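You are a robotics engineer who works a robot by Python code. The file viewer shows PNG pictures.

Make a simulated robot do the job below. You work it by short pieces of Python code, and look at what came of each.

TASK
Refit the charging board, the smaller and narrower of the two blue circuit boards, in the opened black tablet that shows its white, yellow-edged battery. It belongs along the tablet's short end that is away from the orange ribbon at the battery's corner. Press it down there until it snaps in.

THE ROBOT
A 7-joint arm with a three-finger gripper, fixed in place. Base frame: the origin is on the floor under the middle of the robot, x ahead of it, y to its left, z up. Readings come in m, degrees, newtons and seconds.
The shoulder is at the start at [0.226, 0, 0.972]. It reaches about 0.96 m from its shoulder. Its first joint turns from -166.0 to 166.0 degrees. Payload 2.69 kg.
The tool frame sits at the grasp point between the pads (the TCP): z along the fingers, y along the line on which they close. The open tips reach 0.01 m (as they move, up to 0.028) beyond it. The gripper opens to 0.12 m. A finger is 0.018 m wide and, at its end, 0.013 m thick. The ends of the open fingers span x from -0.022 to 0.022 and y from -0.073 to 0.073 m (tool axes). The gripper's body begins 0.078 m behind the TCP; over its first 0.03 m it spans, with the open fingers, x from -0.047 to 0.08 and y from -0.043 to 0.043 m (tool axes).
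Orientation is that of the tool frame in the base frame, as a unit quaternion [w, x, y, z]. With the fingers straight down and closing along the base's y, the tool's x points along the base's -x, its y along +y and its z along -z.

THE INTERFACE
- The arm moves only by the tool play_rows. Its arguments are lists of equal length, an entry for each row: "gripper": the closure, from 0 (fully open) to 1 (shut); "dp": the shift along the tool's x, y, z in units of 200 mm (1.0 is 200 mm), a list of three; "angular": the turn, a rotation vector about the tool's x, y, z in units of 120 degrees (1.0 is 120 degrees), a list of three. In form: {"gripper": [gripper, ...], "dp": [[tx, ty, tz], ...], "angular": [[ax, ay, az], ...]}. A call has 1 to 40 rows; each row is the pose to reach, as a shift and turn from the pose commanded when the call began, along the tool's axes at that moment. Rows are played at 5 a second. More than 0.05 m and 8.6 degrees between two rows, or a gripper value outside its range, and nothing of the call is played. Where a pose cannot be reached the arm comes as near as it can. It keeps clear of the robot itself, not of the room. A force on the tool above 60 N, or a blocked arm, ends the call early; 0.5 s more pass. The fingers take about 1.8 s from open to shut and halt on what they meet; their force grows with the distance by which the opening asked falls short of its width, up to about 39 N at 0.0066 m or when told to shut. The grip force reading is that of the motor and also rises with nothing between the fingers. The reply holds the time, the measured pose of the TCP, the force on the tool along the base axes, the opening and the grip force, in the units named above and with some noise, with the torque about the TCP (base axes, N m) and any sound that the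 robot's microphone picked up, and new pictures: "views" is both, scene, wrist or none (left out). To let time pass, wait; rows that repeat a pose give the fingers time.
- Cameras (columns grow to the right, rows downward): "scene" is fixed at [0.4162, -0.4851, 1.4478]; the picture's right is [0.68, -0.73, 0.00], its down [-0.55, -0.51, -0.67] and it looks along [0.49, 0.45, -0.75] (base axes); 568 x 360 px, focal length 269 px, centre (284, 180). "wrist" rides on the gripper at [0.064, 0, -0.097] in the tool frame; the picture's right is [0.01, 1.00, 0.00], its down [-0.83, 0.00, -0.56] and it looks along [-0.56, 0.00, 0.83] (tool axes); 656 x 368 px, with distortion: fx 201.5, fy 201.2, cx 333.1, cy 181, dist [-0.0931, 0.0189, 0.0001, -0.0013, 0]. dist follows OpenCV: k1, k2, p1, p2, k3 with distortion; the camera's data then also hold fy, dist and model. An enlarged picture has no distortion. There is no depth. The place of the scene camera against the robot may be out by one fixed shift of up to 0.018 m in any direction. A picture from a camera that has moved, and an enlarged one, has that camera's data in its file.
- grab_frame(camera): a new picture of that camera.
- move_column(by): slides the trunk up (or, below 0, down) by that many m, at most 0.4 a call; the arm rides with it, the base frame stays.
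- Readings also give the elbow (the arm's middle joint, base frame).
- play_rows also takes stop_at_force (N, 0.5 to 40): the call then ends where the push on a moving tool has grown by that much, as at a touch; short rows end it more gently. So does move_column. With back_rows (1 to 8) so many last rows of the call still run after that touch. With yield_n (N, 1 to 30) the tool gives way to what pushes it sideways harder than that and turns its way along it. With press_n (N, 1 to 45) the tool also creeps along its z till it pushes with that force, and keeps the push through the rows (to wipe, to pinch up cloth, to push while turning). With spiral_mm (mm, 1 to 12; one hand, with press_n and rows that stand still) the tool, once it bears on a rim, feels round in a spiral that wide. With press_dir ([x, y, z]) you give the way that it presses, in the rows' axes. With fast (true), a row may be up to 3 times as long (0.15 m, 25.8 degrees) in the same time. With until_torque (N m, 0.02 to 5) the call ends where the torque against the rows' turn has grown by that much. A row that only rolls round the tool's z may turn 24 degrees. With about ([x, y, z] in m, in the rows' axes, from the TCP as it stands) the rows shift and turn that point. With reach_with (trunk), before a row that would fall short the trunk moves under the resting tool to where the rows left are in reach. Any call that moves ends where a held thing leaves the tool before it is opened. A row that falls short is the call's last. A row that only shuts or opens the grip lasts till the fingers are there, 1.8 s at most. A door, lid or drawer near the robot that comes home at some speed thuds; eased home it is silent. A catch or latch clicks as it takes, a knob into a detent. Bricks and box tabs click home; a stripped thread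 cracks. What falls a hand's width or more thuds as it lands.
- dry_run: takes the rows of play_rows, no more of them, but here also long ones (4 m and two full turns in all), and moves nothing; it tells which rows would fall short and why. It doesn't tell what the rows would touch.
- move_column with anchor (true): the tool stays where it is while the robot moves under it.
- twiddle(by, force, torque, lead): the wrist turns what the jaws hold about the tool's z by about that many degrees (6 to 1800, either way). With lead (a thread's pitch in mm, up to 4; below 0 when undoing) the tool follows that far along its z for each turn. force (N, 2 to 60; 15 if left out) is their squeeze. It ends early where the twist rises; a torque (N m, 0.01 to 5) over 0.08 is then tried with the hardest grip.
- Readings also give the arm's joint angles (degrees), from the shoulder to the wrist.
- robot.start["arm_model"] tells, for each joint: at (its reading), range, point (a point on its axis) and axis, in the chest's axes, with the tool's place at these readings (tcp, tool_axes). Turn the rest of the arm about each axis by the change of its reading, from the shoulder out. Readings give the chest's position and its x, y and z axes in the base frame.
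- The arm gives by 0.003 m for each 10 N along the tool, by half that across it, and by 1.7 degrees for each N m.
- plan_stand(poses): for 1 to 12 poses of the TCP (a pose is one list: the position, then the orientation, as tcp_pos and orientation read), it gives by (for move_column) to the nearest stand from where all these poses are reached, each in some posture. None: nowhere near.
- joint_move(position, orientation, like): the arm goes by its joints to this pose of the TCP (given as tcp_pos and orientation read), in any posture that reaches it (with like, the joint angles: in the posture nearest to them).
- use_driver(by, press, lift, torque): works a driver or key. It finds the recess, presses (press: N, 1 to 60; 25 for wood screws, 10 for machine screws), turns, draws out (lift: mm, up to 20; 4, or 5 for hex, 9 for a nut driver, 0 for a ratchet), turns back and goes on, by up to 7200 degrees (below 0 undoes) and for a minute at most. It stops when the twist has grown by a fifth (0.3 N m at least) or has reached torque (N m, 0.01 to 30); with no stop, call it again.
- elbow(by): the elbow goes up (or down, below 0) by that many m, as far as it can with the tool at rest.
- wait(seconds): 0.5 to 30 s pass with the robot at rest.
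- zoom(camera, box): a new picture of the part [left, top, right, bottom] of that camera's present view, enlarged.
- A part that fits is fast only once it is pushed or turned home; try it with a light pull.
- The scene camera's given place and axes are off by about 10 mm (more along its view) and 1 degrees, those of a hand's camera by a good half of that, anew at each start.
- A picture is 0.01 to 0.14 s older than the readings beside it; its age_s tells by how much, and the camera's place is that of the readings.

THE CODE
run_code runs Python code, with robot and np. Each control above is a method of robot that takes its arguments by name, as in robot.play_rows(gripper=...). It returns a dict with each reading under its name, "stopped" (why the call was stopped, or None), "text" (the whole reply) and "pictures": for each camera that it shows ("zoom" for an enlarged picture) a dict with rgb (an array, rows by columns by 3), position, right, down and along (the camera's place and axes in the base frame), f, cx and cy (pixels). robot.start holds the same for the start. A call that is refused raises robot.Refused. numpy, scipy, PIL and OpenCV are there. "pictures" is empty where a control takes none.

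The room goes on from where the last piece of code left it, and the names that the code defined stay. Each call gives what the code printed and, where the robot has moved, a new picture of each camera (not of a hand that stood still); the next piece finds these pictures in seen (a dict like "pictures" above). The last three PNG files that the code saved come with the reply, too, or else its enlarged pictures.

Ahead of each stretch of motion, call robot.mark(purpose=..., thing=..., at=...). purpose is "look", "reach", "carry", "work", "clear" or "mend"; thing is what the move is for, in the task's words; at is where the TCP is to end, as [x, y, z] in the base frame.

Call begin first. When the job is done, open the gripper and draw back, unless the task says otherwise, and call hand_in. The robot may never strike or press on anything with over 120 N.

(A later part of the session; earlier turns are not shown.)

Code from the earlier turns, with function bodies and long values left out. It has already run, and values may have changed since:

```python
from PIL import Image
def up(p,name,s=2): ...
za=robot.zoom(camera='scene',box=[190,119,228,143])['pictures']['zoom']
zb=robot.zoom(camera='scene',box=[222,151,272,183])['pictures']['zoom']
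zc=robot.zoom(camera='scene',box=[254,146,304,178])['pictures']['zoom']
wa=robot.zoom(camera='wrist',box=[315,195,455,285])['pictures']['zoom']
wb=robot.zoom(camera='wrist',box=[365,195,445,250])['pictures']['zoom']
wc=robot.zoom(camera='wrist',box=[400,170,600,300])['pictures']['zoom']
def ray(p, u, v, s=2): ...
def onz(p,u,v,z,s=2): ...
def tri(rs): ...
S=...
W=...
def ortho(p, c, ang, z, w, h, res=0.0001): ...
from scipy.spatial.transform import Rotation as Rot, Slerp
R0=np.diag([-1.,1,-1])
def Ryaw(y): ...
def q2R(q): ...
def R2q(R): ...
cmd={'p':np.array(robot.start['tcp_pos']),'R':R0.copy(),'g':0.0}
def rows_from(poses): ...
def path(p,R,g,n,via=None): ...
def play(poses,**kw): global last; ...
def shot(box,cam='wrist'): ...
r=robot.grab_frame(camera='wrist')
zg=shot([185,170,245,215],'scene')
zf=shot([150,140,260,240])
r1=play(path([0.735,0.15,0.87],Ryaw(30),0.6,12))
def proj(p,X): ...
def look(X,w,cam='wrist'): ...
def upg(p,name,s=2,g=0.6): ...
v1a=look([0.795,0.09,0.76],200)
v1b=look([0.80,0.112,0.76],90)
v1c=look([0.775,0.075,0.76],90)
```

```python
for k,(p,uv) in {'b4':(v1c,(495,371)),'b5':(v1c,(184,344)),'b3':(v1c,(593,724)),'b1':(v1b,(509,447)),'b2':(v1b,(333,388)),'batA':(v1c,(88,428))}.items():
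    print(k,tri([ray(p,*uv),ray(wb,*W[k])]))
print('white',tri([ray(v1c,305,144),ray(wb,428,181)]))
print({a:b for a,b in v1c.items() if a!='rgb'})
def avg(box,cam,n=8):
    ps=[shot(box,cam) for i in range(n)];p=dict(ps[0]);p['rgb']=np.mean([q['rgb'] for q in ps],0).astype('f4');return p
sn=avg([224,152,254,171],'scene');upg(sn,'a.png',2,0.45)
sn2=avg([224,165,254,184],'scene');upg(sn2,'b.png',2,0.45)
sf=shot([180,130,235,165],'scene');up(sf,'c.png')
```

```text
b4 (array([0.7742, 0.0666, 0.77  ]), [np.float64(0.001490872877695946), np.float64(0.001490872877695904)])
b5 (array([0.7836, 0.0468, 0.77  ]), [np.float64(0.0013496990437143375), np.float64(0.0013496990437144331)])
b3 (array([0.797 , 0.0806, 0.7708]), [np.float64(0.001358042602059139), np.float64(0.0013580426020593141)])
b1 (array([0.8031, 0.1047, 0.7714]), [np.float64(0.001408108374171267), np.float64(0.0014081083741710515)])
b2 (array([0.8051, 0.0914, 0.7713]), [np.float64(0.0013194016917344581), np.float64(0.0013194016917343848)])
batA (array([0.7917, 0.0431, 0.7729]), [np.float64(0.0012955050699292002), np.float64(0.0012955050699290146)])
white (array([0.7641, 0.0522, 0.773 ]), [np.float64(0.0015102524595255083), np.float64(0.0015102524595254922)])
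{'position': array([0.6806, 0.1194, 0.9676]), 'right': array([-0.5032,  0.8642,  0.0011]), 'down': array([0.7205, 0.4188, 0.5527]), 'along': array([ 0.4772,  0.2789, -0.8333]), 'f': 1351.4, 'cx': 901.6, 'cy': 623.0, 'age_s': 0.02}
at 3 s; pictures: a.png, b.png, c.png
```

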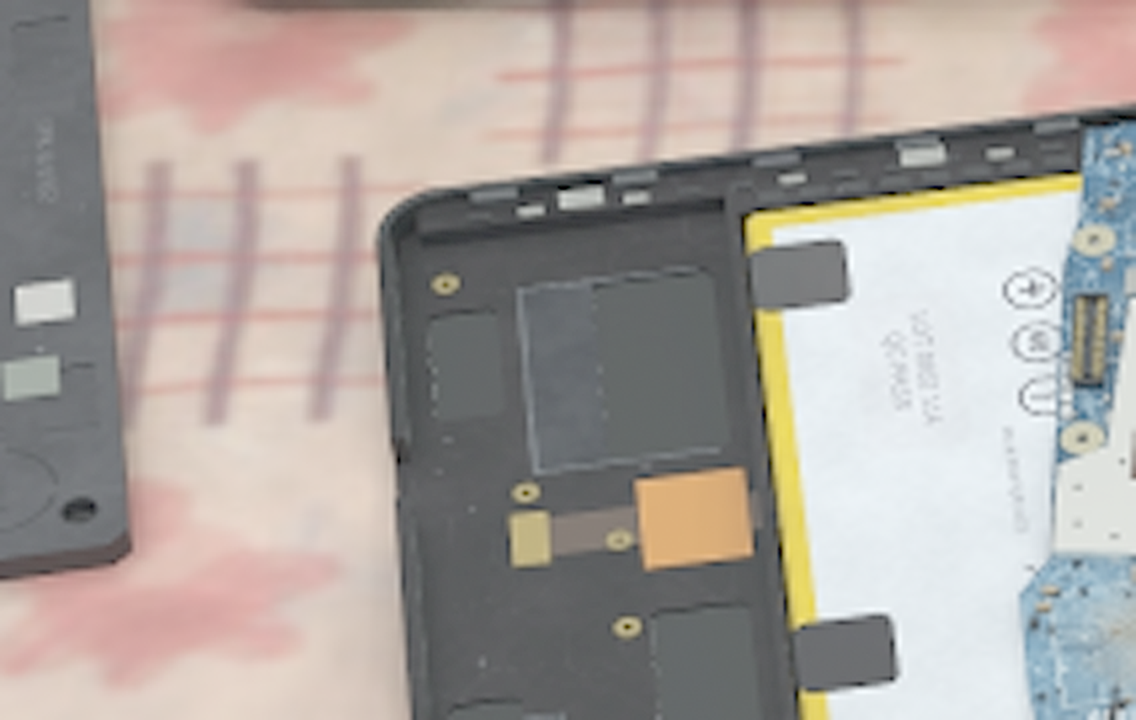

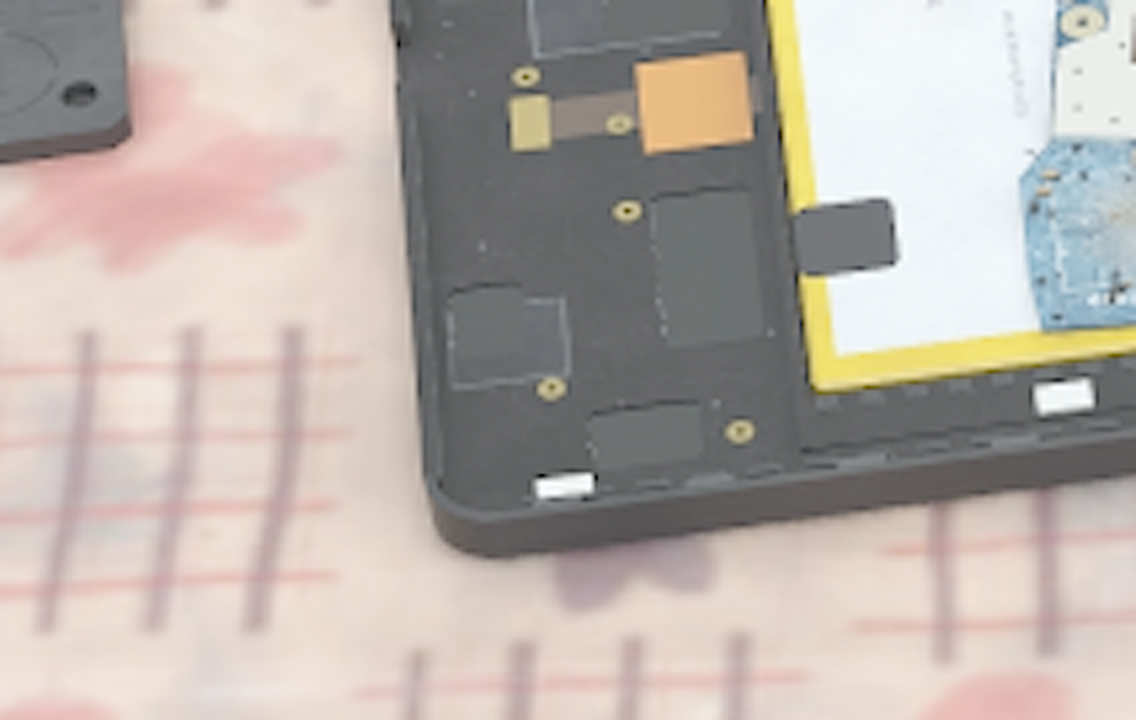

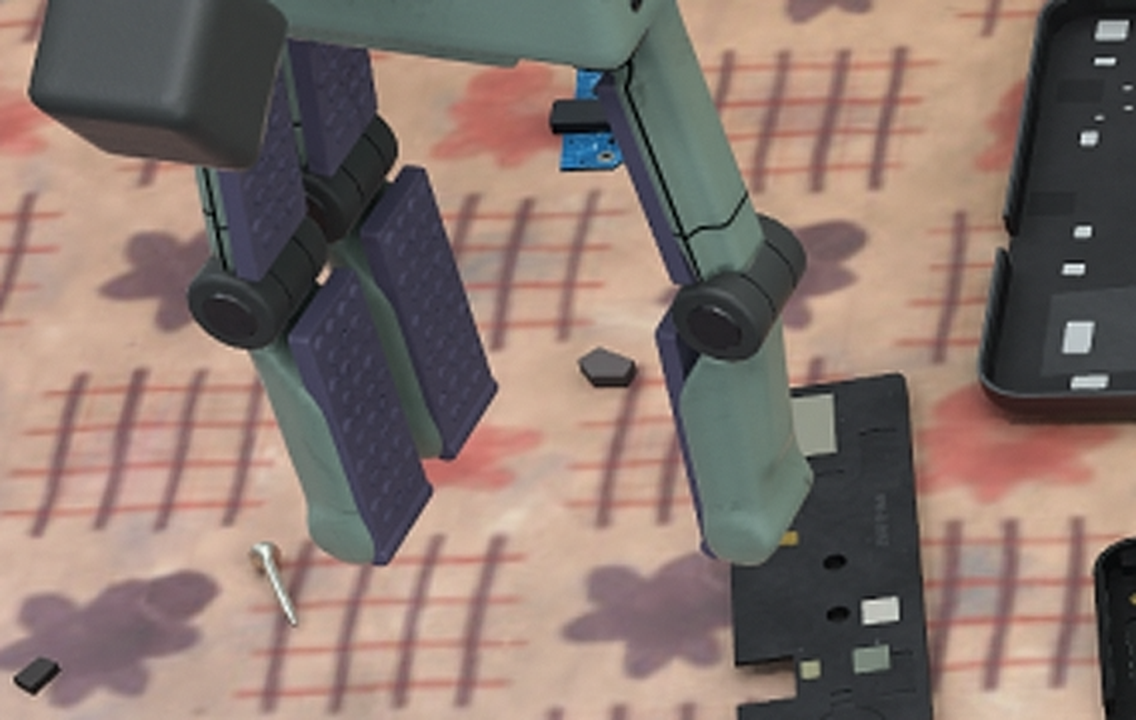

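```python
print(onz(za,547,490,0.7615))
robot.mark(purpose='reach',thing='charging board',at=[0.834,0.324,0.84])
r2=play(path([0.834,0.324,0.84],Ryaw(45.5),0.68,10))
v2a=look([0.845,0.335,0.769],150);v2b=look([0.835,0.32,0.769],90);v2c=look([0.862,0.35,0.769],90)
up(v2a,'a.png');up(v2b,'b.png');up(v2c,'c.png')
```

```text
[0.8342 0.3165 0.7615]
time_s: 5.4
tcp_pos: [0.8344, 0.3239, 0.8383]
orientation: [0.002, -0.387, 0.922, -0.001]
ft_force: [0.3, -1.3, 0.1]
ft_torque: [0.04, -0.02, -0.02]
finger_gap: 0.0388
grasp_force: 0.0
joint angles: [-50.1, 98.8, 89.4, 43.4, 84.3, 96.6, 140.8]
elbow: [0.4814, 0.2504, 1.0285]
joints allow a turn about the tool's z of: [30.0, -310.0]
trunk travel left (down, up): [-0.549, 0.064]
chest position: [0.1256, 0.0002, 0.9721]
chest axes: [[1.0, 0.0, 0.0], [0.0, 1.0, 0.0], [0.0, 0.0, 1.0]]
at 5 s; pictures: scene, wrist, a.png, b.png, c.png
```

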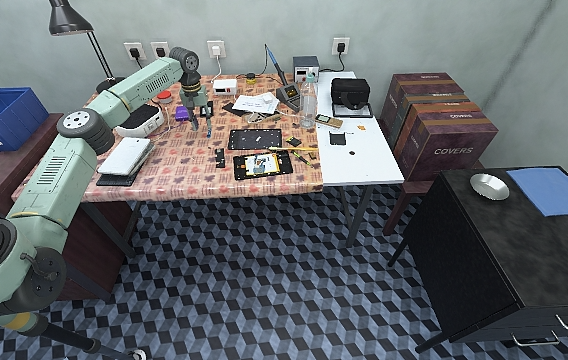

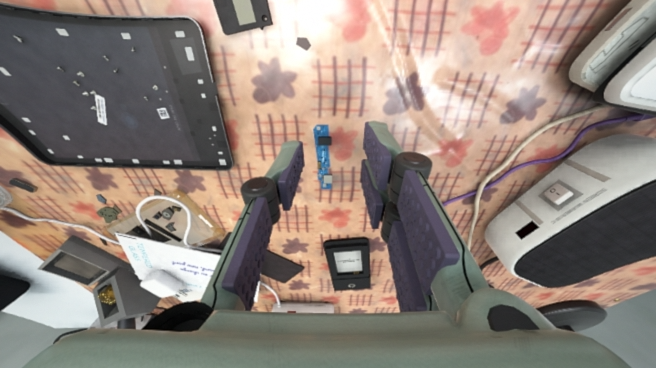

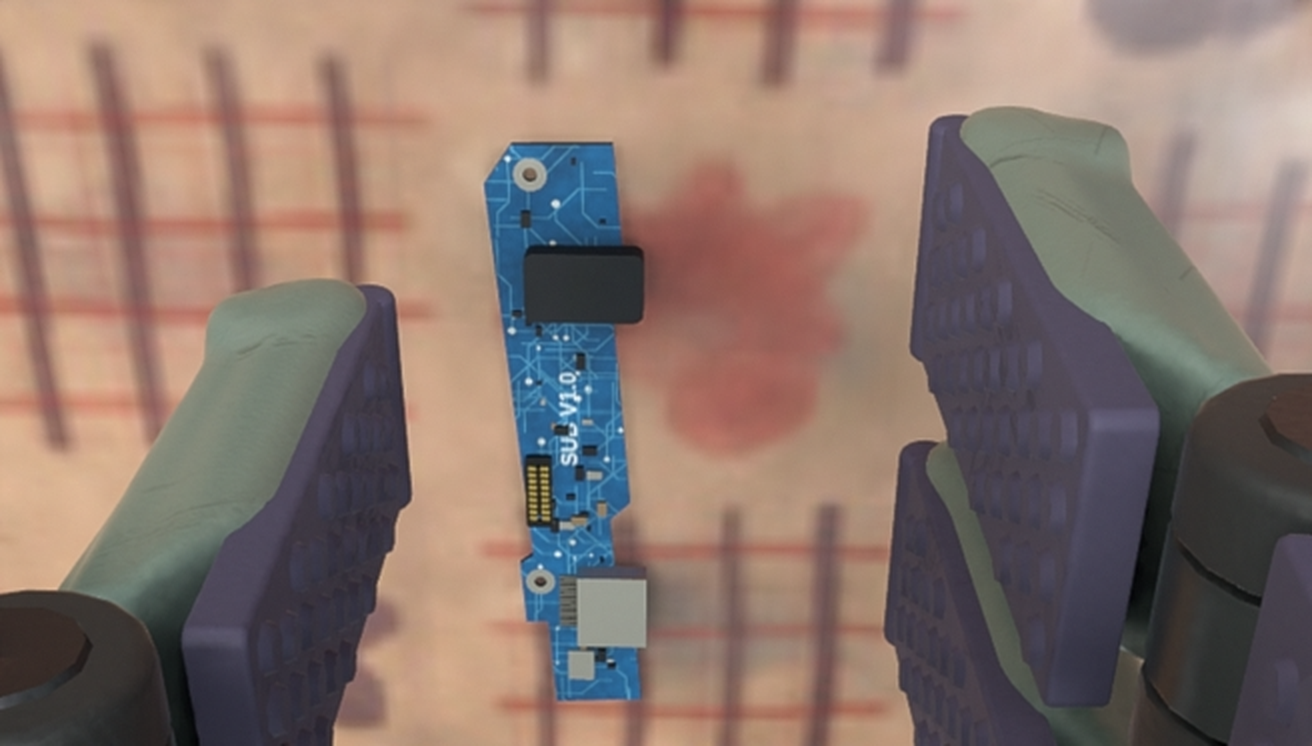

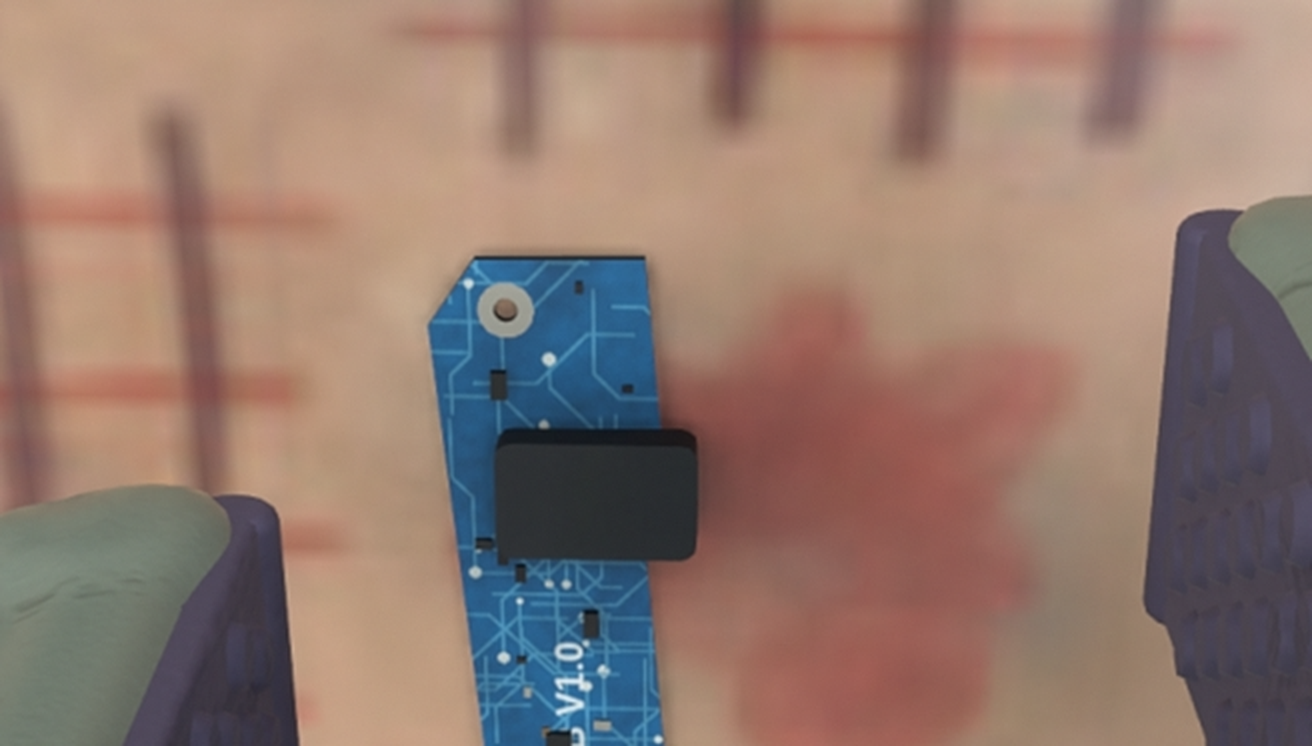

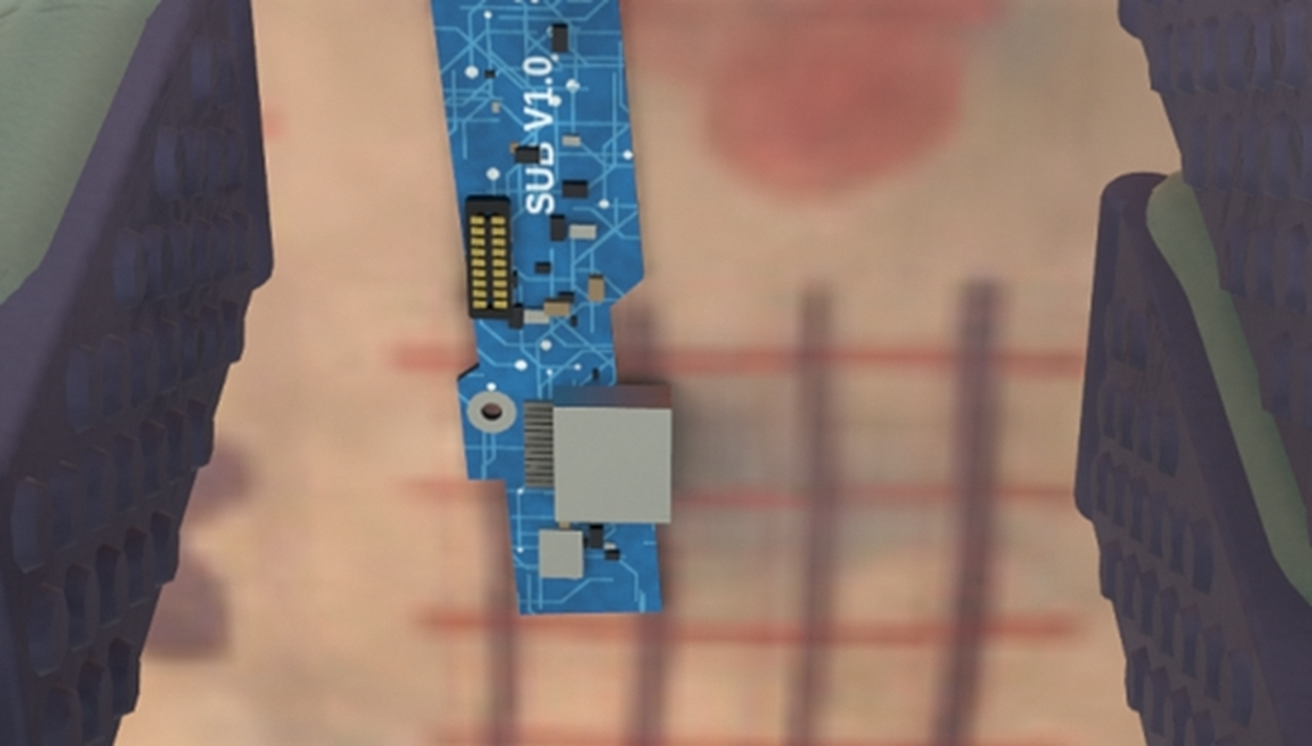

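```python
s2=shot([180,116,227,146],'scene');up(s2,'a.png')
for p in (v2a,v2b,v2c,v1a,v1b,v1c): print({a:b for a,b in p.items() if a!='rgb'})
print(tri([ray(v2b,505,310),ray(za,577,555)]),tri([ray(v2c,491,411),ray(za,627,333)]))
for z in (0.765,0.768,0.771):
    a,b=onz(v2b,505,310,z),onz(v2c,491,411,z);print(a,b,np.linalg.norm(a-b),np.degrees(np.arctan2(*(b-a)[[1,0]])))
v2d=look([0.79,0.25,0.768],220);up(v2d,'b.png')
s2b=shot([195,130,242,160],'scene');up(s2b,'c.png')
```

```text
{'position': array([0.7887, 0.2785, 0.9349]), 'right': array([-0.7165,  0.6976, -0.0031]), 'down': array([0.5777, 0.5957, 0.5581]), 'along': array([ 0.3911,  0.3981, -0.8298]), 'f': 859.7, 'cx': 327.5, 'cy': 313.8, 'age_s': 0.018}
{'position': array([0.7887, 0.2785, 0.9349]), 'right': array([-0.7165,  0.6976, -0.0031]), 'down': array([0.5777, 0.5957, 0.5581]), 'along': array([ 0.3911,  0.3981, -0.8298]), 'f': 1444.1, 'cx': 357.8, 'cy': 535.7, 'age_s': 0.018}
{'position': array([0.7887, 0.2785, 0.9349]), 'right': array([-0.7165,  0.6976, -0.0031]), 'down': array([0.5777, 0.5957, 0.5581]), 'along': array([ 0.3911,  0.3981, -0.8298]), 'f': 1458.6, 'cx': 342.9, 'cy': 244.8, 'age_s': 0.018}
{'position': array([0.6806, 0.1194, 0.9676]), 'right': array([-0.5032,  0.8642,  0.0011]), 'down': array([0.7205, 0.4188, 0.5527]), 'along': array([ 0.4772,  0.2789, -0.8333]), 'f': 613.1, 'cx': 578.1, 'cy': 319.4, 'age_s': 0.02}
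{'position': array([0.6806, 0.1194, 0.9676]), 'right': array([-0.5032,  0.8642,  0.0011]), 'down': array([0.7205, 0.4188, 0.5527]), 'along': array([ 0.4772,  0.2789, -0.8333]), 'f': 1421.3, 'cx': 748.4, 'cy': 390.0, 'age_s': 0.02}
{'position': array([0.6806, 0.1194, 0.9676]), 'right': array([-0.5032,  0.8642,  0.0011]), 'down': array([0.7205, 0.4188, 0.5527]), 'along': array([ 0.4772,  0.2789, -0.8333]), 'f': 1351.4, 'cx': 901.6, 'cy': 623.0, 'age_s': 0.02}
(array([0.8398, 0.3155, 0.75  ]), [np.float64(0.004021742855219228), np.float64(0.004021742855219453)]) (array([0.876 , 0.3522, 0.7493]), [np.float64(0.005169996977912506), np.float64(0.005169996977912517)])
[0.8393 0.3115 0.765 ] [0.8739 0.3459 0.765 ] 0.048731888469396765 44.87897073871989
[0.8384 0.311  0.768 ] [0.8724 0.3447 0.768 ] 0.04787140780189712 44.878970738719886
[0.8375 0.3104 0.771 ] [0.8709 0.3435 0.771 ] 0.04701092713439744 44.87897073871983
at 5 s; pictures: a.png, b.png, c.png
```

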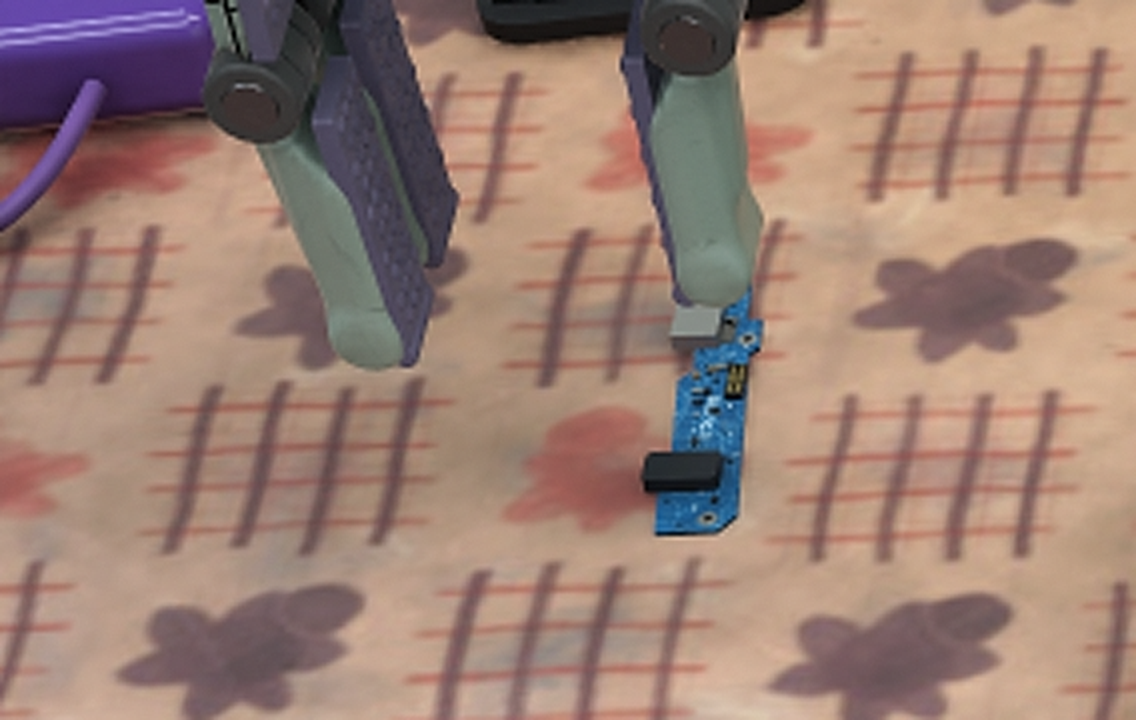

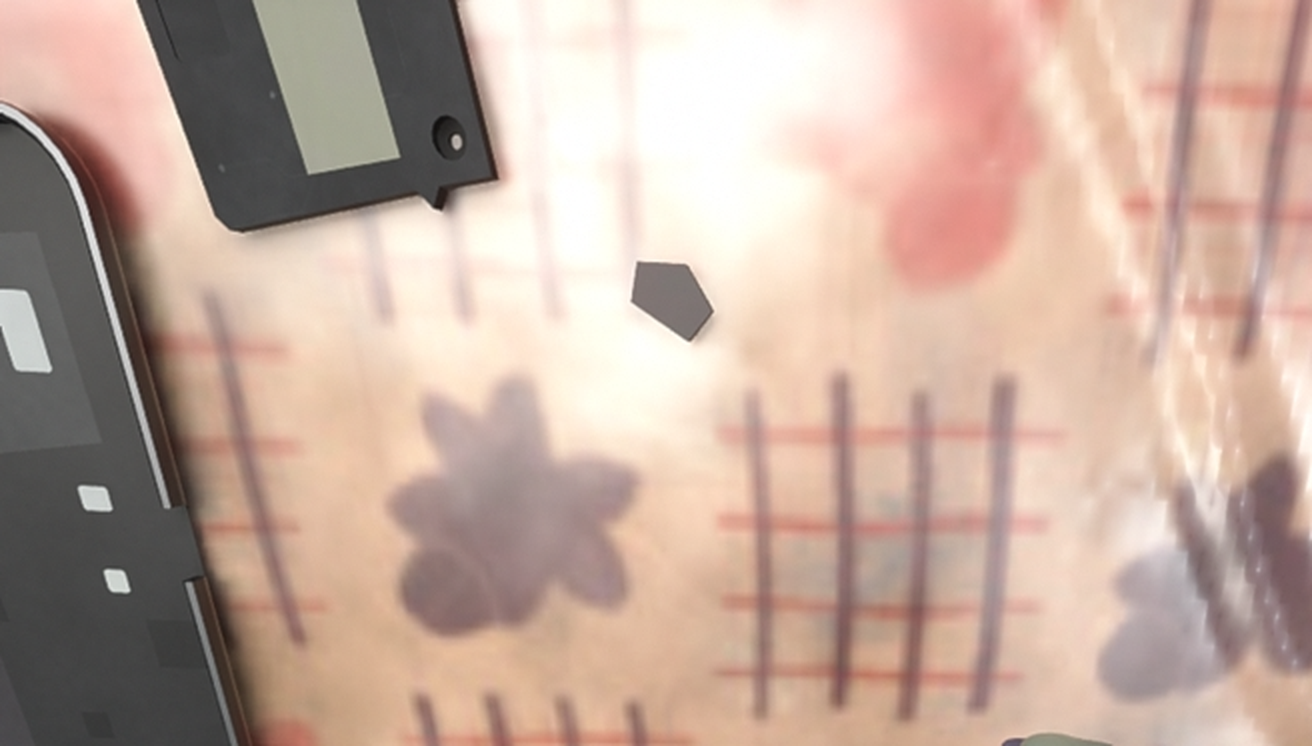

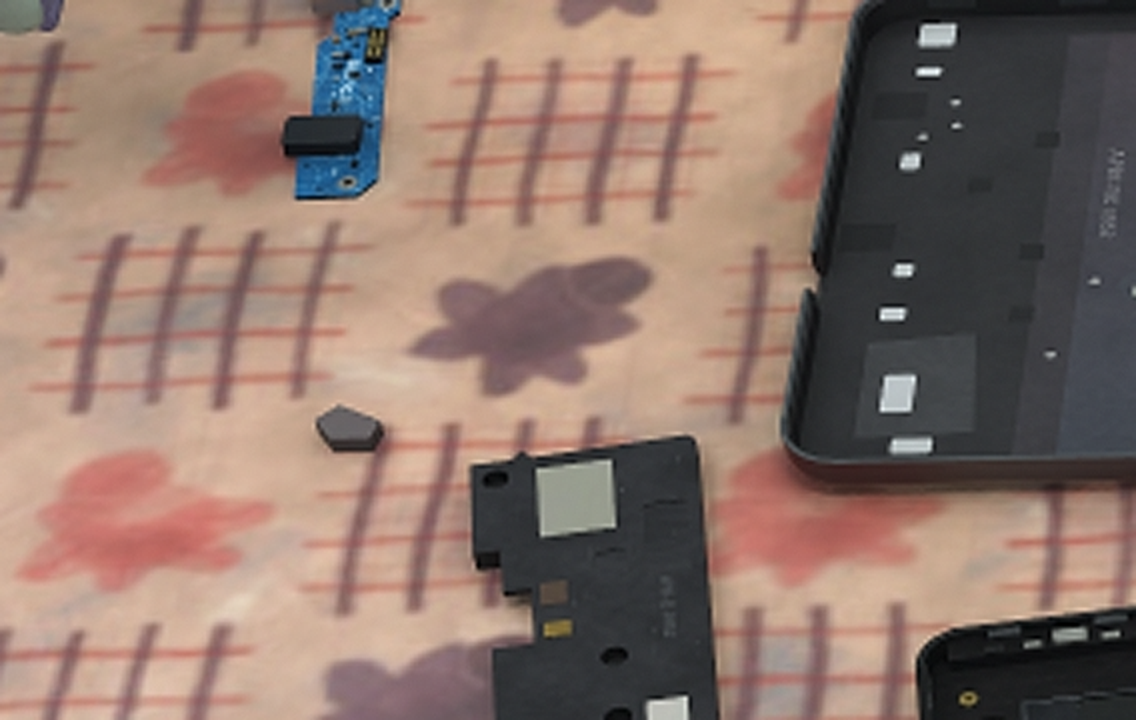

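```python
from scipy.optimize import least_squares
pw0=robot.start['pictures']['wrist']
def camR(p):
    M=np.array([p['right'],p['down'],p['along']]).T;U,_,Vt=np.linalg.svd(M);return U@Vt
# nominal camera in the tool frame
est=[]
for r,p in ((robot.start,pw0),(r1,v1a),(r2,v2a)):
    R=q2R(r['orientation']);est.append((R.T@(p['position']-r['tcp_pos']),R.T@camR(p)));print(est[-1][0],Rot.from_matrix(est[-1][1]).as_rotvec())
tc=np.mean([e[0] for e in est],0);Rc=Rot.from_matrix([e[1] for e in est]).mean().as_matrix()
def toolpose(p):
    R=camR(p)@Rc.T;return p['position']-R@tc,R
isscene=lambda p:p['position'][2]>1.4
def corr(p,x):
    q=dict(p)
    if isscene(p):
        R=Rot.from_rotvec(x[9:12]).as_matrix()@camR(p);q['position']=p['position']+x[6:9]
    else:
        t,Rt=toolpose(p);R=Rt@Rot.from_rotvec(x[3:6]).as_matrix()@Rc;q['position']=t+Rt@(tc+x[:3])
    q['right'],q['down'],q['along']=R.T;return q
obs={}
def add(k,p,uv): obs.setdefault(k,[]).append((p,uv))
for k in S:
    if k.startswith('bat'): continue
    add(k,zb,S[k]);add(k,wb,W[k])
for k,(p,uv) in {'b4':(v1c,(495,371)),'b5':(v1c,(184,344)),'b3':(v1c,(593,724)),'b1':(v1b,(509,447)),'b2':(v1b,(333,388))}.items(): add(k,p,uv)
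for i,(s_,w_) in enumerate([((820,557),(234,471)),((744,272),(400,553)),((561,260),(483,519))]): add('b%d'%(6+i),zc,s_);add('b%d'%(6+i),wa,w_)
add('white',v1c,(305,144));add('white',wb,(428,181));add('white',zb,(385,617))
add('h2',za,(577,555));add('h2',v2b,(505,310));add('h1',za,(627,333));add('h1',v2c,(491,411))
add('c1',s2b,(892,314));add('c1',v2d,(95,498));add('c1',wa,(1178,390))
add('c2',s2b,(903,270));add('c2',v2d,(117,581));add('c2',wa,(1193,408))
add('g1',s2b,(536,468));add('g1',v2d,(400,157));add('g2',s2b,(612,461));add('g2',v2d,(308,174))
add('usb',za,(565,308));add('usb',v2c,(613,465));add('jack',za,(547,489));add('jack',v2b,(596,502))
add('m1',zb,(921,477));add('m1',wb,(107,531));add('m1',v1a,(127,413))
add('m2',zb,(749,291));add('m2',wb,(403,577));add('m2',v1a,(416,587))
# fingertip corners: (view for pose, picture, uv, finger centre x, side of finger, sign y, gap)
tips=[(v2a,v2a,(393,288),0,1,-1,.0388),(v2a,v2a,(411,502),0,-1,-1,.0388),(v2a,v2a,(930,117),.013,1,1,.0388),(v2a,v2a,(911,356),.013,-1,1,.0388),(v2a,v2a,(900,444),-.013,1,1,.0388),(v2a,v2a,(885,641),-.013,-1,1,.0388),
(v2a,s2,(417,365),.013,1,1,.0388),(v2a,s2,(435,292),.013,-1,1,.0388),(v2a,s2,(443,265),-.013,1,1,.0388),(v2a,s2,(460,197),-.013,-1,1,.0388),(v2a,s2,(674,302),0,1,-1,.0388),
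(v1a,sf,(388,564),.013,1,1,.0475),(v1a,sf,(434,490),.013,-1,1,.0475),(v1a,sf,(456,457),-.013,1,1,.0475),(v1a,sf,(499,386),-.013,-1,1,.0475),(v1a,sf,(702,551),0,1,-1,.0475),(v1a,v1b,(964,220),0,1,-1,.0475),(v1a,v1b,(1001,577),0,-1,-1,.0475)]
def solve():
    keys=list(obs);X0=np.concatenate([tri([ray(p,*uv) for p,uv in obs[k]])[0] for k in keys])
    def res(v):
        x=v[:12];w,zt,dy=v[12:15];X=dict(zip(keys,v[15:].reshape(-1,3)));o=[]
        def e(p,uv,P,s):
            oo,d=ray(corr(p,x),*uv);o.extend(np.cross(P-oo,d)/s)
        for k in keys:
            for p,uv in obs[k]: e(p,uv,X[k],0.0003)
        for pv,p,uv,cx,sx,sy,gap in tips:
            t,R=toolpose(pv);e(p,uv,t+R@np.array([cx+sx*w,sy*(gap/2+dy),zt]),0.0004)
        zs=np.array([X['b%d'%i][2] for i in range(9)]);o.extend((zs-zs.mean())/0.0002);o.append((X['h1'][2]-X['h2'][2])/0.0002)
        o.append((np.linalg.norm(X['h1']-X['h2'])-np.linalg.norm(X['b1']-X['b4']))/0.0002)
        o.extend(x[:3]/0.004);o.extend(x[3:6]/0.007);o.extend(x[6:9]/0.012);o.extend(x[9:12]/0.012);o.extend([(w-0.0085)/0.001,(zt-0.028)/0.0007,dy/0.0005])
        return np.array(o)
    s=least_squares(res,np.concatenate([np.zeros(12),[0.0085,0.028,0],X0]),x_scale=0.001,loss='soft_l1')
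    sd=np.sqrt(np.diag(np.linalg.inv(s.jac.T@s.jac)))
    print('rms',np.sqrt(np.mean(s.fun**2)),np.abs(s.fun).max());print(s.x[:15]);print(sd[:15])
    return s.x[:12],s.x[12:15],dict(zip(keys,s.x[15:].reshape(-1,3)))
cal,tp,X=solve()
for k in X: print(k,X[k])
print(np.linalg.norm(X['h1']-X['h2']),np.linalg.norm(X['b1']-X['b4']))
```

```text
[ 0.0636  0.0009 -0.0964] [-0.4639 -0.4599  1.5149]
[ 0.0644 -0.0008 -0.0974] [-0.4627 -0.4602  1.5159]
[ 0.0641  0.0005 -0.0968] [-0.4624 -0.4601  1.5174]
rms 0.38015528024704676 1.8133087714538219
[-0.0046  0.0004  0.0047  0.0042 -0.0015  0.0049 -0.0036 -0.001   0.0022
  0.0076 -0.0027 -0.0122  0.0091  0.0279  0.0002]
[0.0004 0.0003 0.001  0.0023 0.0022 0.0015 0.002  0.0013 0.0034 0.0029
 0.0025 0.001  0.0001 0.0007 0.0001]
b0 [0.8283 0.138  0.7621]
b1 [0.8117 0.105  0.7621]
b2 [0.8138 0.0915 0.7621]
b3 [0.8052 0.0804 0.7621]
b4 [0.7814 0.0663 0.7621]
b5 [0.7908 0.0461 0.7621]
b6 [ 0.9195 -0.0541  0.7621]
b7 [ 0.9606 -0.0013  0.7621]
b8 [0.9426 0.0232 0.7621]
white [0.7709 0.0517 0.7652]
h2 [0.8434 0.3147 0.7594]
h1 [0.8784 0.3492 0.7594]
c1 [0.8822 0.2195 0.7597]
c2 [0.8907 0.2268 0.7597]
g1 [0.8173 0.2306 0.7619]
g2 [0.8269 0.2233 0.7614]
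usb [0.8744 0.3572 0.7618]
jack [0.8478 0.3265 0.7618]
m1 [0.8459 0.0104 0.7668]
m2 [0.8569 0.0607 0.7667]
0.049113907231833294 0.049143218075182904
at 5 s; pictures: none, as the robot has not moved
```

```python
tc=np.array([0.064,0,-0.097])
vid=lambda p:tuple(np.round(p['position'],4))
dv={}
def toolpose(p,dv_=None):
    dv_=dv if dv_ is None else dv_
    R=camR(p)@Rc.T;t=p['position']-R@tc;d=dv_.get(vid(p))
    if d is not None: t=t+d[:3];R=Rot.from_rotvec(d[3:]).as_matrix()@R
    return t,R
def corr(p,x=None,dv_=None):
    x=cal if x is None else x
    q=dict(p)
    if isscene(p):
        R=Rot.from_rotvec(x[9:12]).as_matrix()@camR(p);q['position']=p['position']+x[6:9]
    else:
        t,Rt=toolpose(p,dv_);R=Rt@Rot.from_rotvec(x[3:6]).as_matrix()@Rc;q['position']=t+Rt@(tc+x[:3])
    q['right'],q['down'],q['along']=R.T;return q
tips+=[(zf,zf,(858,116),0,1,-1,.12),(zf,zf,(914,301),0,-1,-1,.12),(wc,wc,(225,29),-.013,1,1,.12),(wc,wc,(188,147),-.013,-1,1,.12)]
def solve(ref):
    global dv,cal,X,fing
    keys=list(obs);X0=np.concatenate([tri([ray(corr(p),*uv) for p,uv in obs[k]])[0] for k in keys])
    vs=sorted({vid(p) for k in keys for p,_ in obs[k] if not isscene(p)});gaps=sorted({t[-1] for t in tips})
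    n1=13+2*len(gaps);n2=n1+6*len(vs)
    def unpack(v): return v[:12],v[12],dict(zip(gaps,v[13:n1].reshape(-1,2))),dict(zip(vs,v[n1:n2].reshape(-1,6))),dict(zip(keys,v[n2:].reshape(-1,3)))
    def res(v):
        x,w,F,D,X=unpack(v);o=[];C={};T={}
        def e(p,uv,P,s):
            if id(p) not in C: C[id(p)]=corr(p,x,D)
            q=C[id(p)];o.extend((proj(q,P)*2+0.5-uv)/s)
        for k in keys:
            for p,uv in obs[k]: e(p,uv,X[k],1.2)
        for pv,p,uv,cx,sx,sy,gap in tips:
            if id(pv) not in T: T[id(pv)]=toolpose(pv,D)
            t,R=T[id(pv)];e(p,uv,t+R@np.array([cx+sx*w,sy*(gap/2+F[gap][1]),F[gap][0]]),2.5)
        zs=np.array([X['b%d'%i][2] for i in range(9)]);o.extend((zs-zs.mean())/0.0002);o.append((X['h1'][2]-X['h2'][2])/0.0001)
        o.append((np.linalg.norm(X['h1']-X['h2'])-np.linalg.norm(X['b1']-X['b4']))/0.0001)
        o.extend(x[:3]/0.004);o.extend(x[3:6]/0.007);o.extend(x[6:9]/0.012);o.extend(x[9:12]/0.012);o.append((w-0.009)/0.0005)
        for g in gaps: o.extend([(F[g][0]-(0.01 if g>0.1 else 0.028))/(0.0005 if g>0.03 else 0.005),F[g][1]/0.0004])
        for d in D.values(): o.extend(d[:3]/0.0007);o.extend(d[3:]/0.003)
        return np.array(o)
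    v0=np.concatenate([cal,[0.009],np.ravel([[0.01 if g>0.1 else 0.028,0] for g in gaps]),np.zeros(6*len(vs)),X0])
    s=least_squares(res,v0,x_scale=0.001,loss='soft_l1',max_nfev=40)
    cal,w,fing,dv,X=unpack(s.x);Cv=np.linalg.inv(s.jac.T@s.jac)
    print('rms',np.sqrt(np.mean(s.fun**2)),np.abs(s.fun).max(),'cal',cal,w);print({g:f*1000 for g,f in fing.items()});print(dv)
    sm=[]
    for v in np.random.multivariate_normal(s.x,Cv,200):
        _,_,F,D,XX=unpack(v);t,R=toolpose(ref,D);sm.append(R.T@(XX['h2']-t)-[0,0,F[gaps[0]][0]])
    print('h2 from tip',np.mean(sm,0)*1000,np.std(sm,0)*1000)
solve(v2a)
t,R=toolpose(v2a);print(t)
for k in ('h1','h2','jack','usb','b1','b4','white'): print(k,X[k],R.T@(X[k]-t)*1000)
q=corr(v2b);zj=X['h2'][2]+0.0026
J={k:R.T@(onz(q,*uv,zj)-t)*1000 for k,uv in dict(inA=(496,460),inB=(498,545),outA=(698,460),outB=(696,545),nearA=(515,445),nearB=(680,444),farA=(515,561),farB=(680,560)).items()}
for k in J: print(k,J[k])
hd=lambda d:np.degrees(np.arctan2(d[1],d[0]))
print(hd(X['h1']-X['h2']),hd(X['b1']-X['b4']),hd(-R[:,0]))
```

```text
rms 0.4102695975980966 2.1452356538975437 cal [-0.0046  0.0006  0.0041  0.0049  0.0014  0.0044 -0.0057 -0.0008  0.0006
  0.0085 -0.0042 -0.0135] 0.009162997629537302
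{0.0388: array([28.0274,  0.1381]), 0.0475: array([27.796 ,  0.2599]), 0.12: array([10.1215,  0.2005])}
{(np.float64(0.5071), np.float64(-0.0562), np.float64(1.0597)): array([ 0.0004, -0.0001,  0.0002,  0.0002,  0.    , -0.0004]), (np.float64(0.6806), np.float64(0.1194), np.float64(0.9676)): array([-0.0003,  0.0002, -0.0006,  0.0007,  0.0003,  0.0001]), (np.float64(0.7887), np.float64(0.2785), np.float64(0.9349)): array([-0.0001, -0.0001,  0.0002, -0.0005, -0.0016, -0.001 ])}
h2 from tip [  0.5488 -12.9397  50.7001] [0.3358 0.1713 0.5284]
[0.8339 0.324  0.8383]
h1 [0.8782 0.349  0.7596] [-48.6322 -13.6526  78.9169]
h2 [0.8432 0.3144 0.7596] [  0.5294 -12.9402  78.7313]
jack [0.8474 0.3263 0.7621] [-10.8552  -7.6081  76.2785]
usb [0.8742 0.357  0.762 ] [-51.5244  -5.1582  76.5223]
b1 [0.8112 0.1051 0.7619] [ 172.0576 -137.1911   76.4968]
b4 [0.7809 0.0663 0.7618] [ 220.9302 -142.7866   76.4353]
white [0.7704 0.0517 0.7652] [ 238.7358 -145.5683   73.0749]
inA [ -8.0528 -13.673   76.1623]
inB [-13.6781 -13.7822  76.1809]
outA [-7.9961 -1.2154 76.1011]
outB [-13.6177  -1.3562  76.1198]
nearA [ -7.0749 -12.4634  76.1533]
nearB [-6.9647 -2.3184 76.1032]
farA [-14.7541 -12.7559  76.1793]
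farB [-14.6352  -2.366   76.128 ]
44.5787921055783 51.94104648300816 45.41001277495814
at 5 s; pictures: none, as the robot has not moved
```

```python
jc=t+R@np.array([-0.01085,-0.0075,0.0761])
Rg=Ryaw(44.7)
pg=jc-Rg@np.array([0.0065,0,0]);pg[2]=0.7945
print(pg)
robot.mark(purpose='reach',thing='charging board',at=pg.tolist())
r3=play(path(pg,Rg,0.835,8,via=[[pg[0],pg[1],0.822]]))
v3a=look(X['jack']+[0.008,0.008,0],150);v3b=look(X['jack']-[0.005,0.005,0],90);s3=shot([186,119,224,143],'scene')
up(v3a,'a.png');up(v3b,'b.png');up(s3,'c.png');print(toolpose(v3a))
```

```text
[0.8519 0.3309 0.7945]
time_s: 7.6
tcp_pos: [0.8521, 0.3303, 0.7945]
orientation: [-0.002, -0.379, 0.925, -0.002]
ft_force: [0.7, -0.8, 0.7]
ft_torque: [0.02, -0.01, -0.02]
finger_gap: 0.0185
grasp_force: 0.2
joint angles: [-44.1, 95.2, 91.1, 32.2, 86.0, 93.8, 147.3]
elbow: [0.5097, 0.2233, 1.0028]
joints allow a turn about the tool's z of: [20.0, -320.0]
trunk travel left (down, up): [-0.549, 0.064]
chest position: [0.1256, 0.0002, 0.9721]
chest axes: [[1.0, 0.0, 0.0], [0.0, 1.0, 0.0], [0.0, 0.0, 1.0]]
(array([0.8522, 0.3314, 0.7942]), array([[-0.714 , -0.7002, -0.    ],
       [-0.7002,  0.7139, -0.0051],
       [ 0.0036, -0.0036, -1.    ]]))
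at 8 s; pictures: scene, wrist, a.png, b.png, c.png
```

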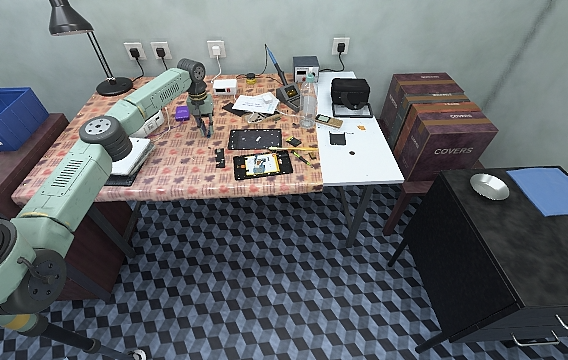

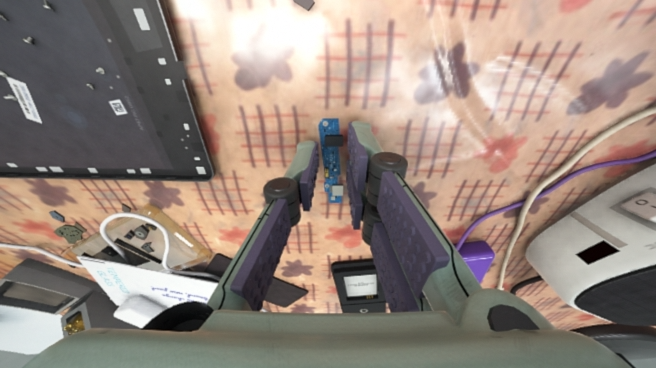

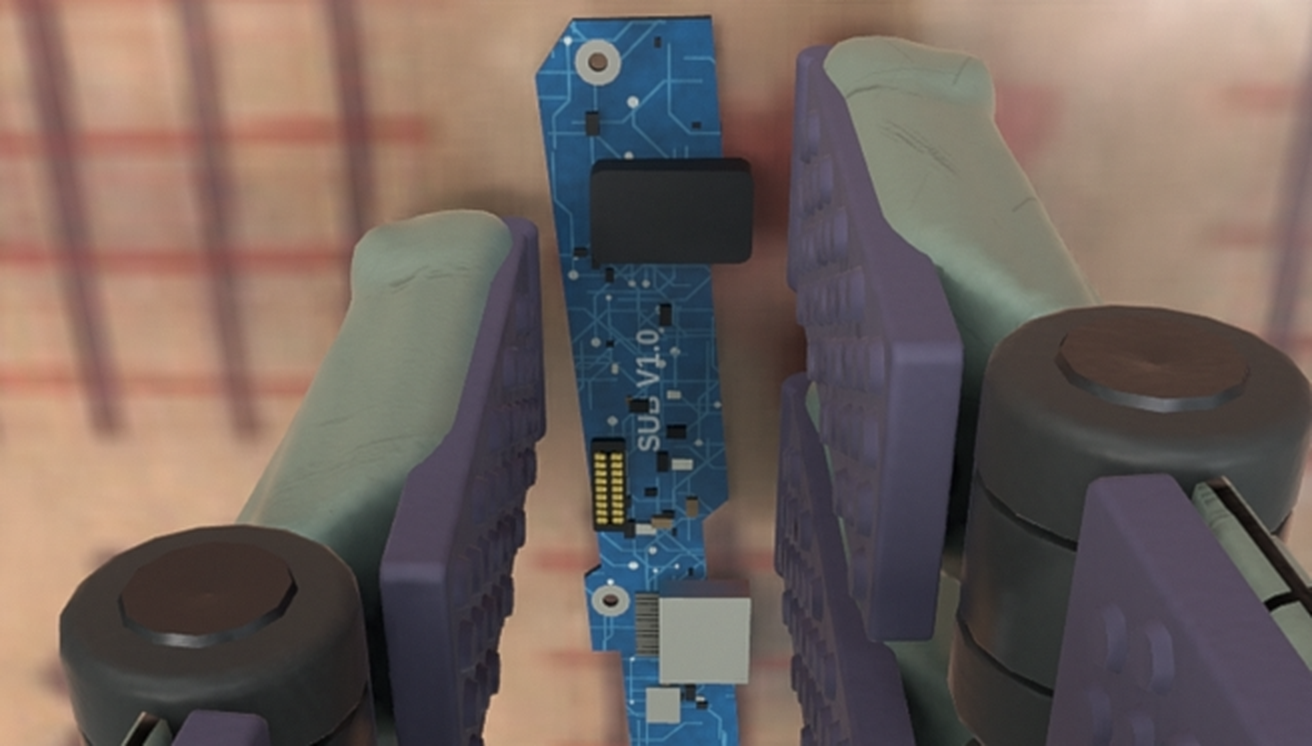

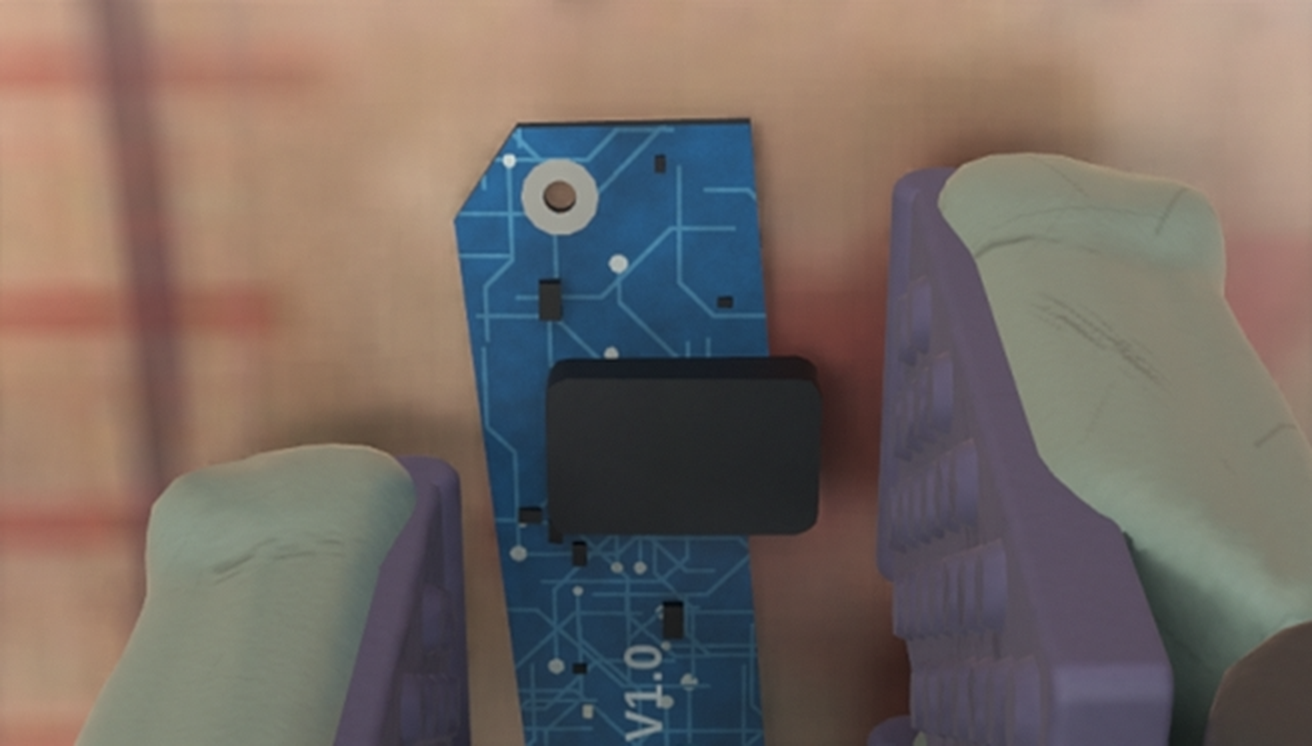

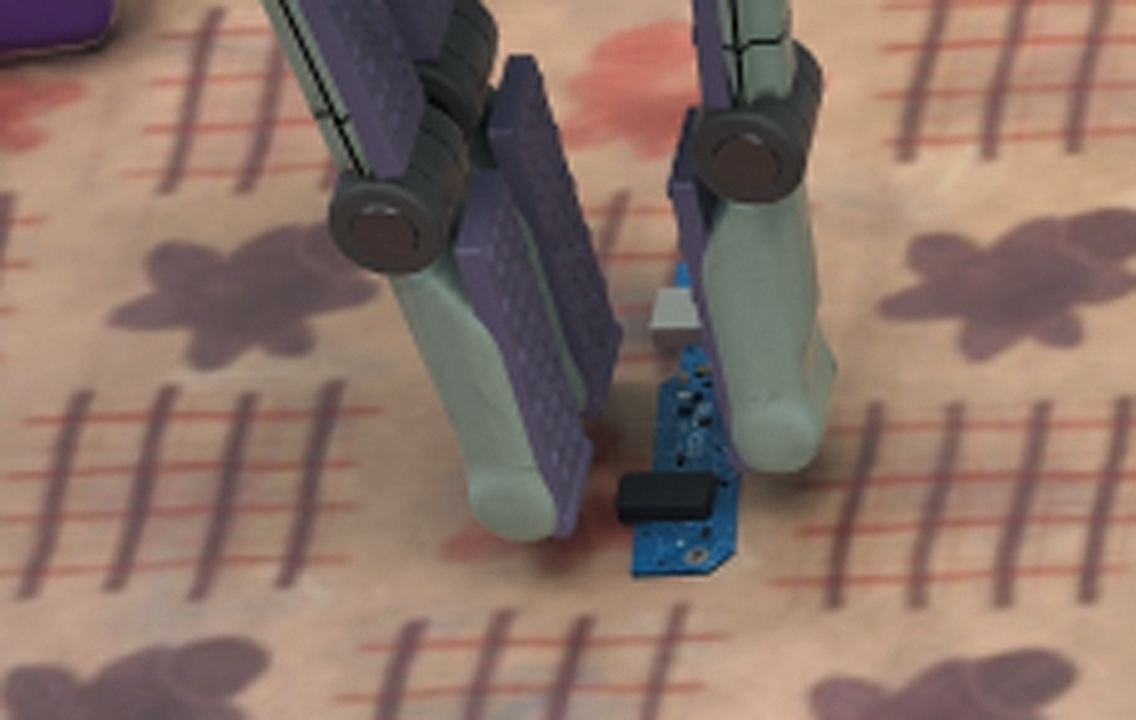

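```python
add('h2',v3b,(560,196.5));add('h1',v3a,(610.5,600.5));add('jack',v3b,(683.5,456));add('usb',v3a,(704.5,640.5))
add('k1',v2b,(645,260));add('k1',v3b,(751,124));add('k1',za,(513,572))
add('d1',v2b,(549,359));add('d1',v3b,(618.5,264));add('d2',v2c,(521,365));add('d2',v3a,(633,565.5))
G=.0198
tips+=[(v3a,v3b,(456,460),0,1,-1,G),(v3a,v3a,(546,436),0,-1,-1,G),(v3a,v3b,(898,174),.013,1,1,G),(v3a,v3b,(876,574),.013,-1,1,G),(v3a,v3a,(783,378),-.013,1,1,G),(v3a,v3a,(775,572),-.013,-1,1,G),
(v3a,s3,(571,536),.013,1,1,G),(v3a,s3,(593,447),.013,-1,1,G),(v3a,s3,(602,416),-.013,1,1,G),(v3a,s3,(624,331),-.013,-1,1,G),(v3a,s3,(731,466),0,1,-1,G)]
solve(v3a)
t,R=toolpose(v3a);print(t)
for k in ('h1','h2','jack','usb','b1','b4','white'): print(k,X[k],R.T@(X[k]-t)*1000)
q=corr(v3b);zj=X['jack'][2]
J={k:R.T@(onz(q,*uv,zj)-t)*1000 for k,uv in dict(inA=(546,400),inB=(549,515),outA=(822,398),outB=(818,515),nearA=(572,380),nearB=(797,377),farA=(572,535),farB=(797,533)).items()}
for k in J: print(k,J[k])
print(hd(X['h1']-X['h2']),hd(X['b1']-X['b4']),hd(-R[:,0]))
gs=sorted(fing);ys=np.array([g/2 for g in gs]);zs=np.array([fing[g][0] for g in gs])
cf=least_squares(lambda c:np.hypot(ys-c[0],zs-c[1])-c[2],[0.02,-0.02,0.05]).x;print(cf)
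tipz=lambda g:cf[1]+np.sqrt(cf[2]**2-(g/2-cf[0])**2)
print([tipz(g) for g in (0,0.011,0.0124,0.016,0.0198,0.03)])
```

```text
rms 0.45148583364983574 2.351936230328799 cal [-0.0046  0.0005  0.0039  0.0044  0.0023  0.0034 -0.0044 -0.0009 -0.0001
  0.0092 -0.0032 -0.0124] 0.00917807611675422
{0.0198: array([27.6672, -0.3959]), 0.0388: array([28.0613,  0.1645]), 0.0475: array([27.8049,  0.2992]), 0.12: array([10.0814,  0.2547])}
{(np.float64(0.5071), np.float64(-0.0562), np.float64(1.0597)): array([ 0.0006, -0.0001,  0.0002, -0.0001,  0.    , -0.0006]), (np.float64(0.6806), np.float64(0.1194), np.float64(0.9676)): array([-0.0004,  0.0002, -0.0007,  0.0007,  0.0005, -0.0002]), (np.float64(0.7887), np.float64(0.2785), np.float64(0.9349)): array([-0.0005,  0.    ,  0.0001, -0.0006, -0.0007, -0.0014]), (np.float64(0.8065), np.float64(0.2871), np.float64(0.8914)): array([ 0.0004, -0.0001,  0.0002, -0.    , -0.0008,  0.0006])}
h2 from tip [18.8518 -4.9409  7.1024] [0.1648 0.08   0.3591]
[0.8526 0.3313 0.7944]
h1 [0.8775 0.3489 0.7596] [-30.2578  -4.8021  34.6534]
h2 [0.8426 0.3144 0.7597] [18.8438 -4.9372 34.7752]
jack [0.8467 0.3263 0.7622] [ 7.6184  0.6107 32.2048]
usb [0.8735 0.3569 0.762 ] [-32.9444   3.7235  32.2111]
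b1 [0.8108 0.1051 0.762 ] [ 188.1818 -132.0361   33.502 ]
b4 [0.7806 0.0664 0.7619] [ 236.8929 -138.4779   33.7497]
white [0.7701 0.0518 0.7653] [ 254.6608 -141.5627   30.4896]
inA [10.2981 -5.6514 32.2393]
inB [ 4.6798 -5.6358 32.2222]
outA [10.4571  6.9089 32.1869]
outB [ 4.748   6.8973 32.1696]
nearA [11.2549 -4.4507 32.2372]
nearB [11.4479  5.7465 32.1948]
farA [ 3.6814 -4.5807 32.2147]
farB [ 3.8401  5.9429 32.1709]
44.632887687681645 52.00910397260017 44.47467193399189
[ 0.0173 -0.0313  0.0594]
[np.float64(0.025539372928438192), np.float64(0.026934653347826326), np.float64(0.02707268274816007), np.float64(0.02738780212369319), np.float64(0.02765901872328231), np.float64(0.028081100530520854)]
at 8 s; pictures: none, as the robot has not moved
```

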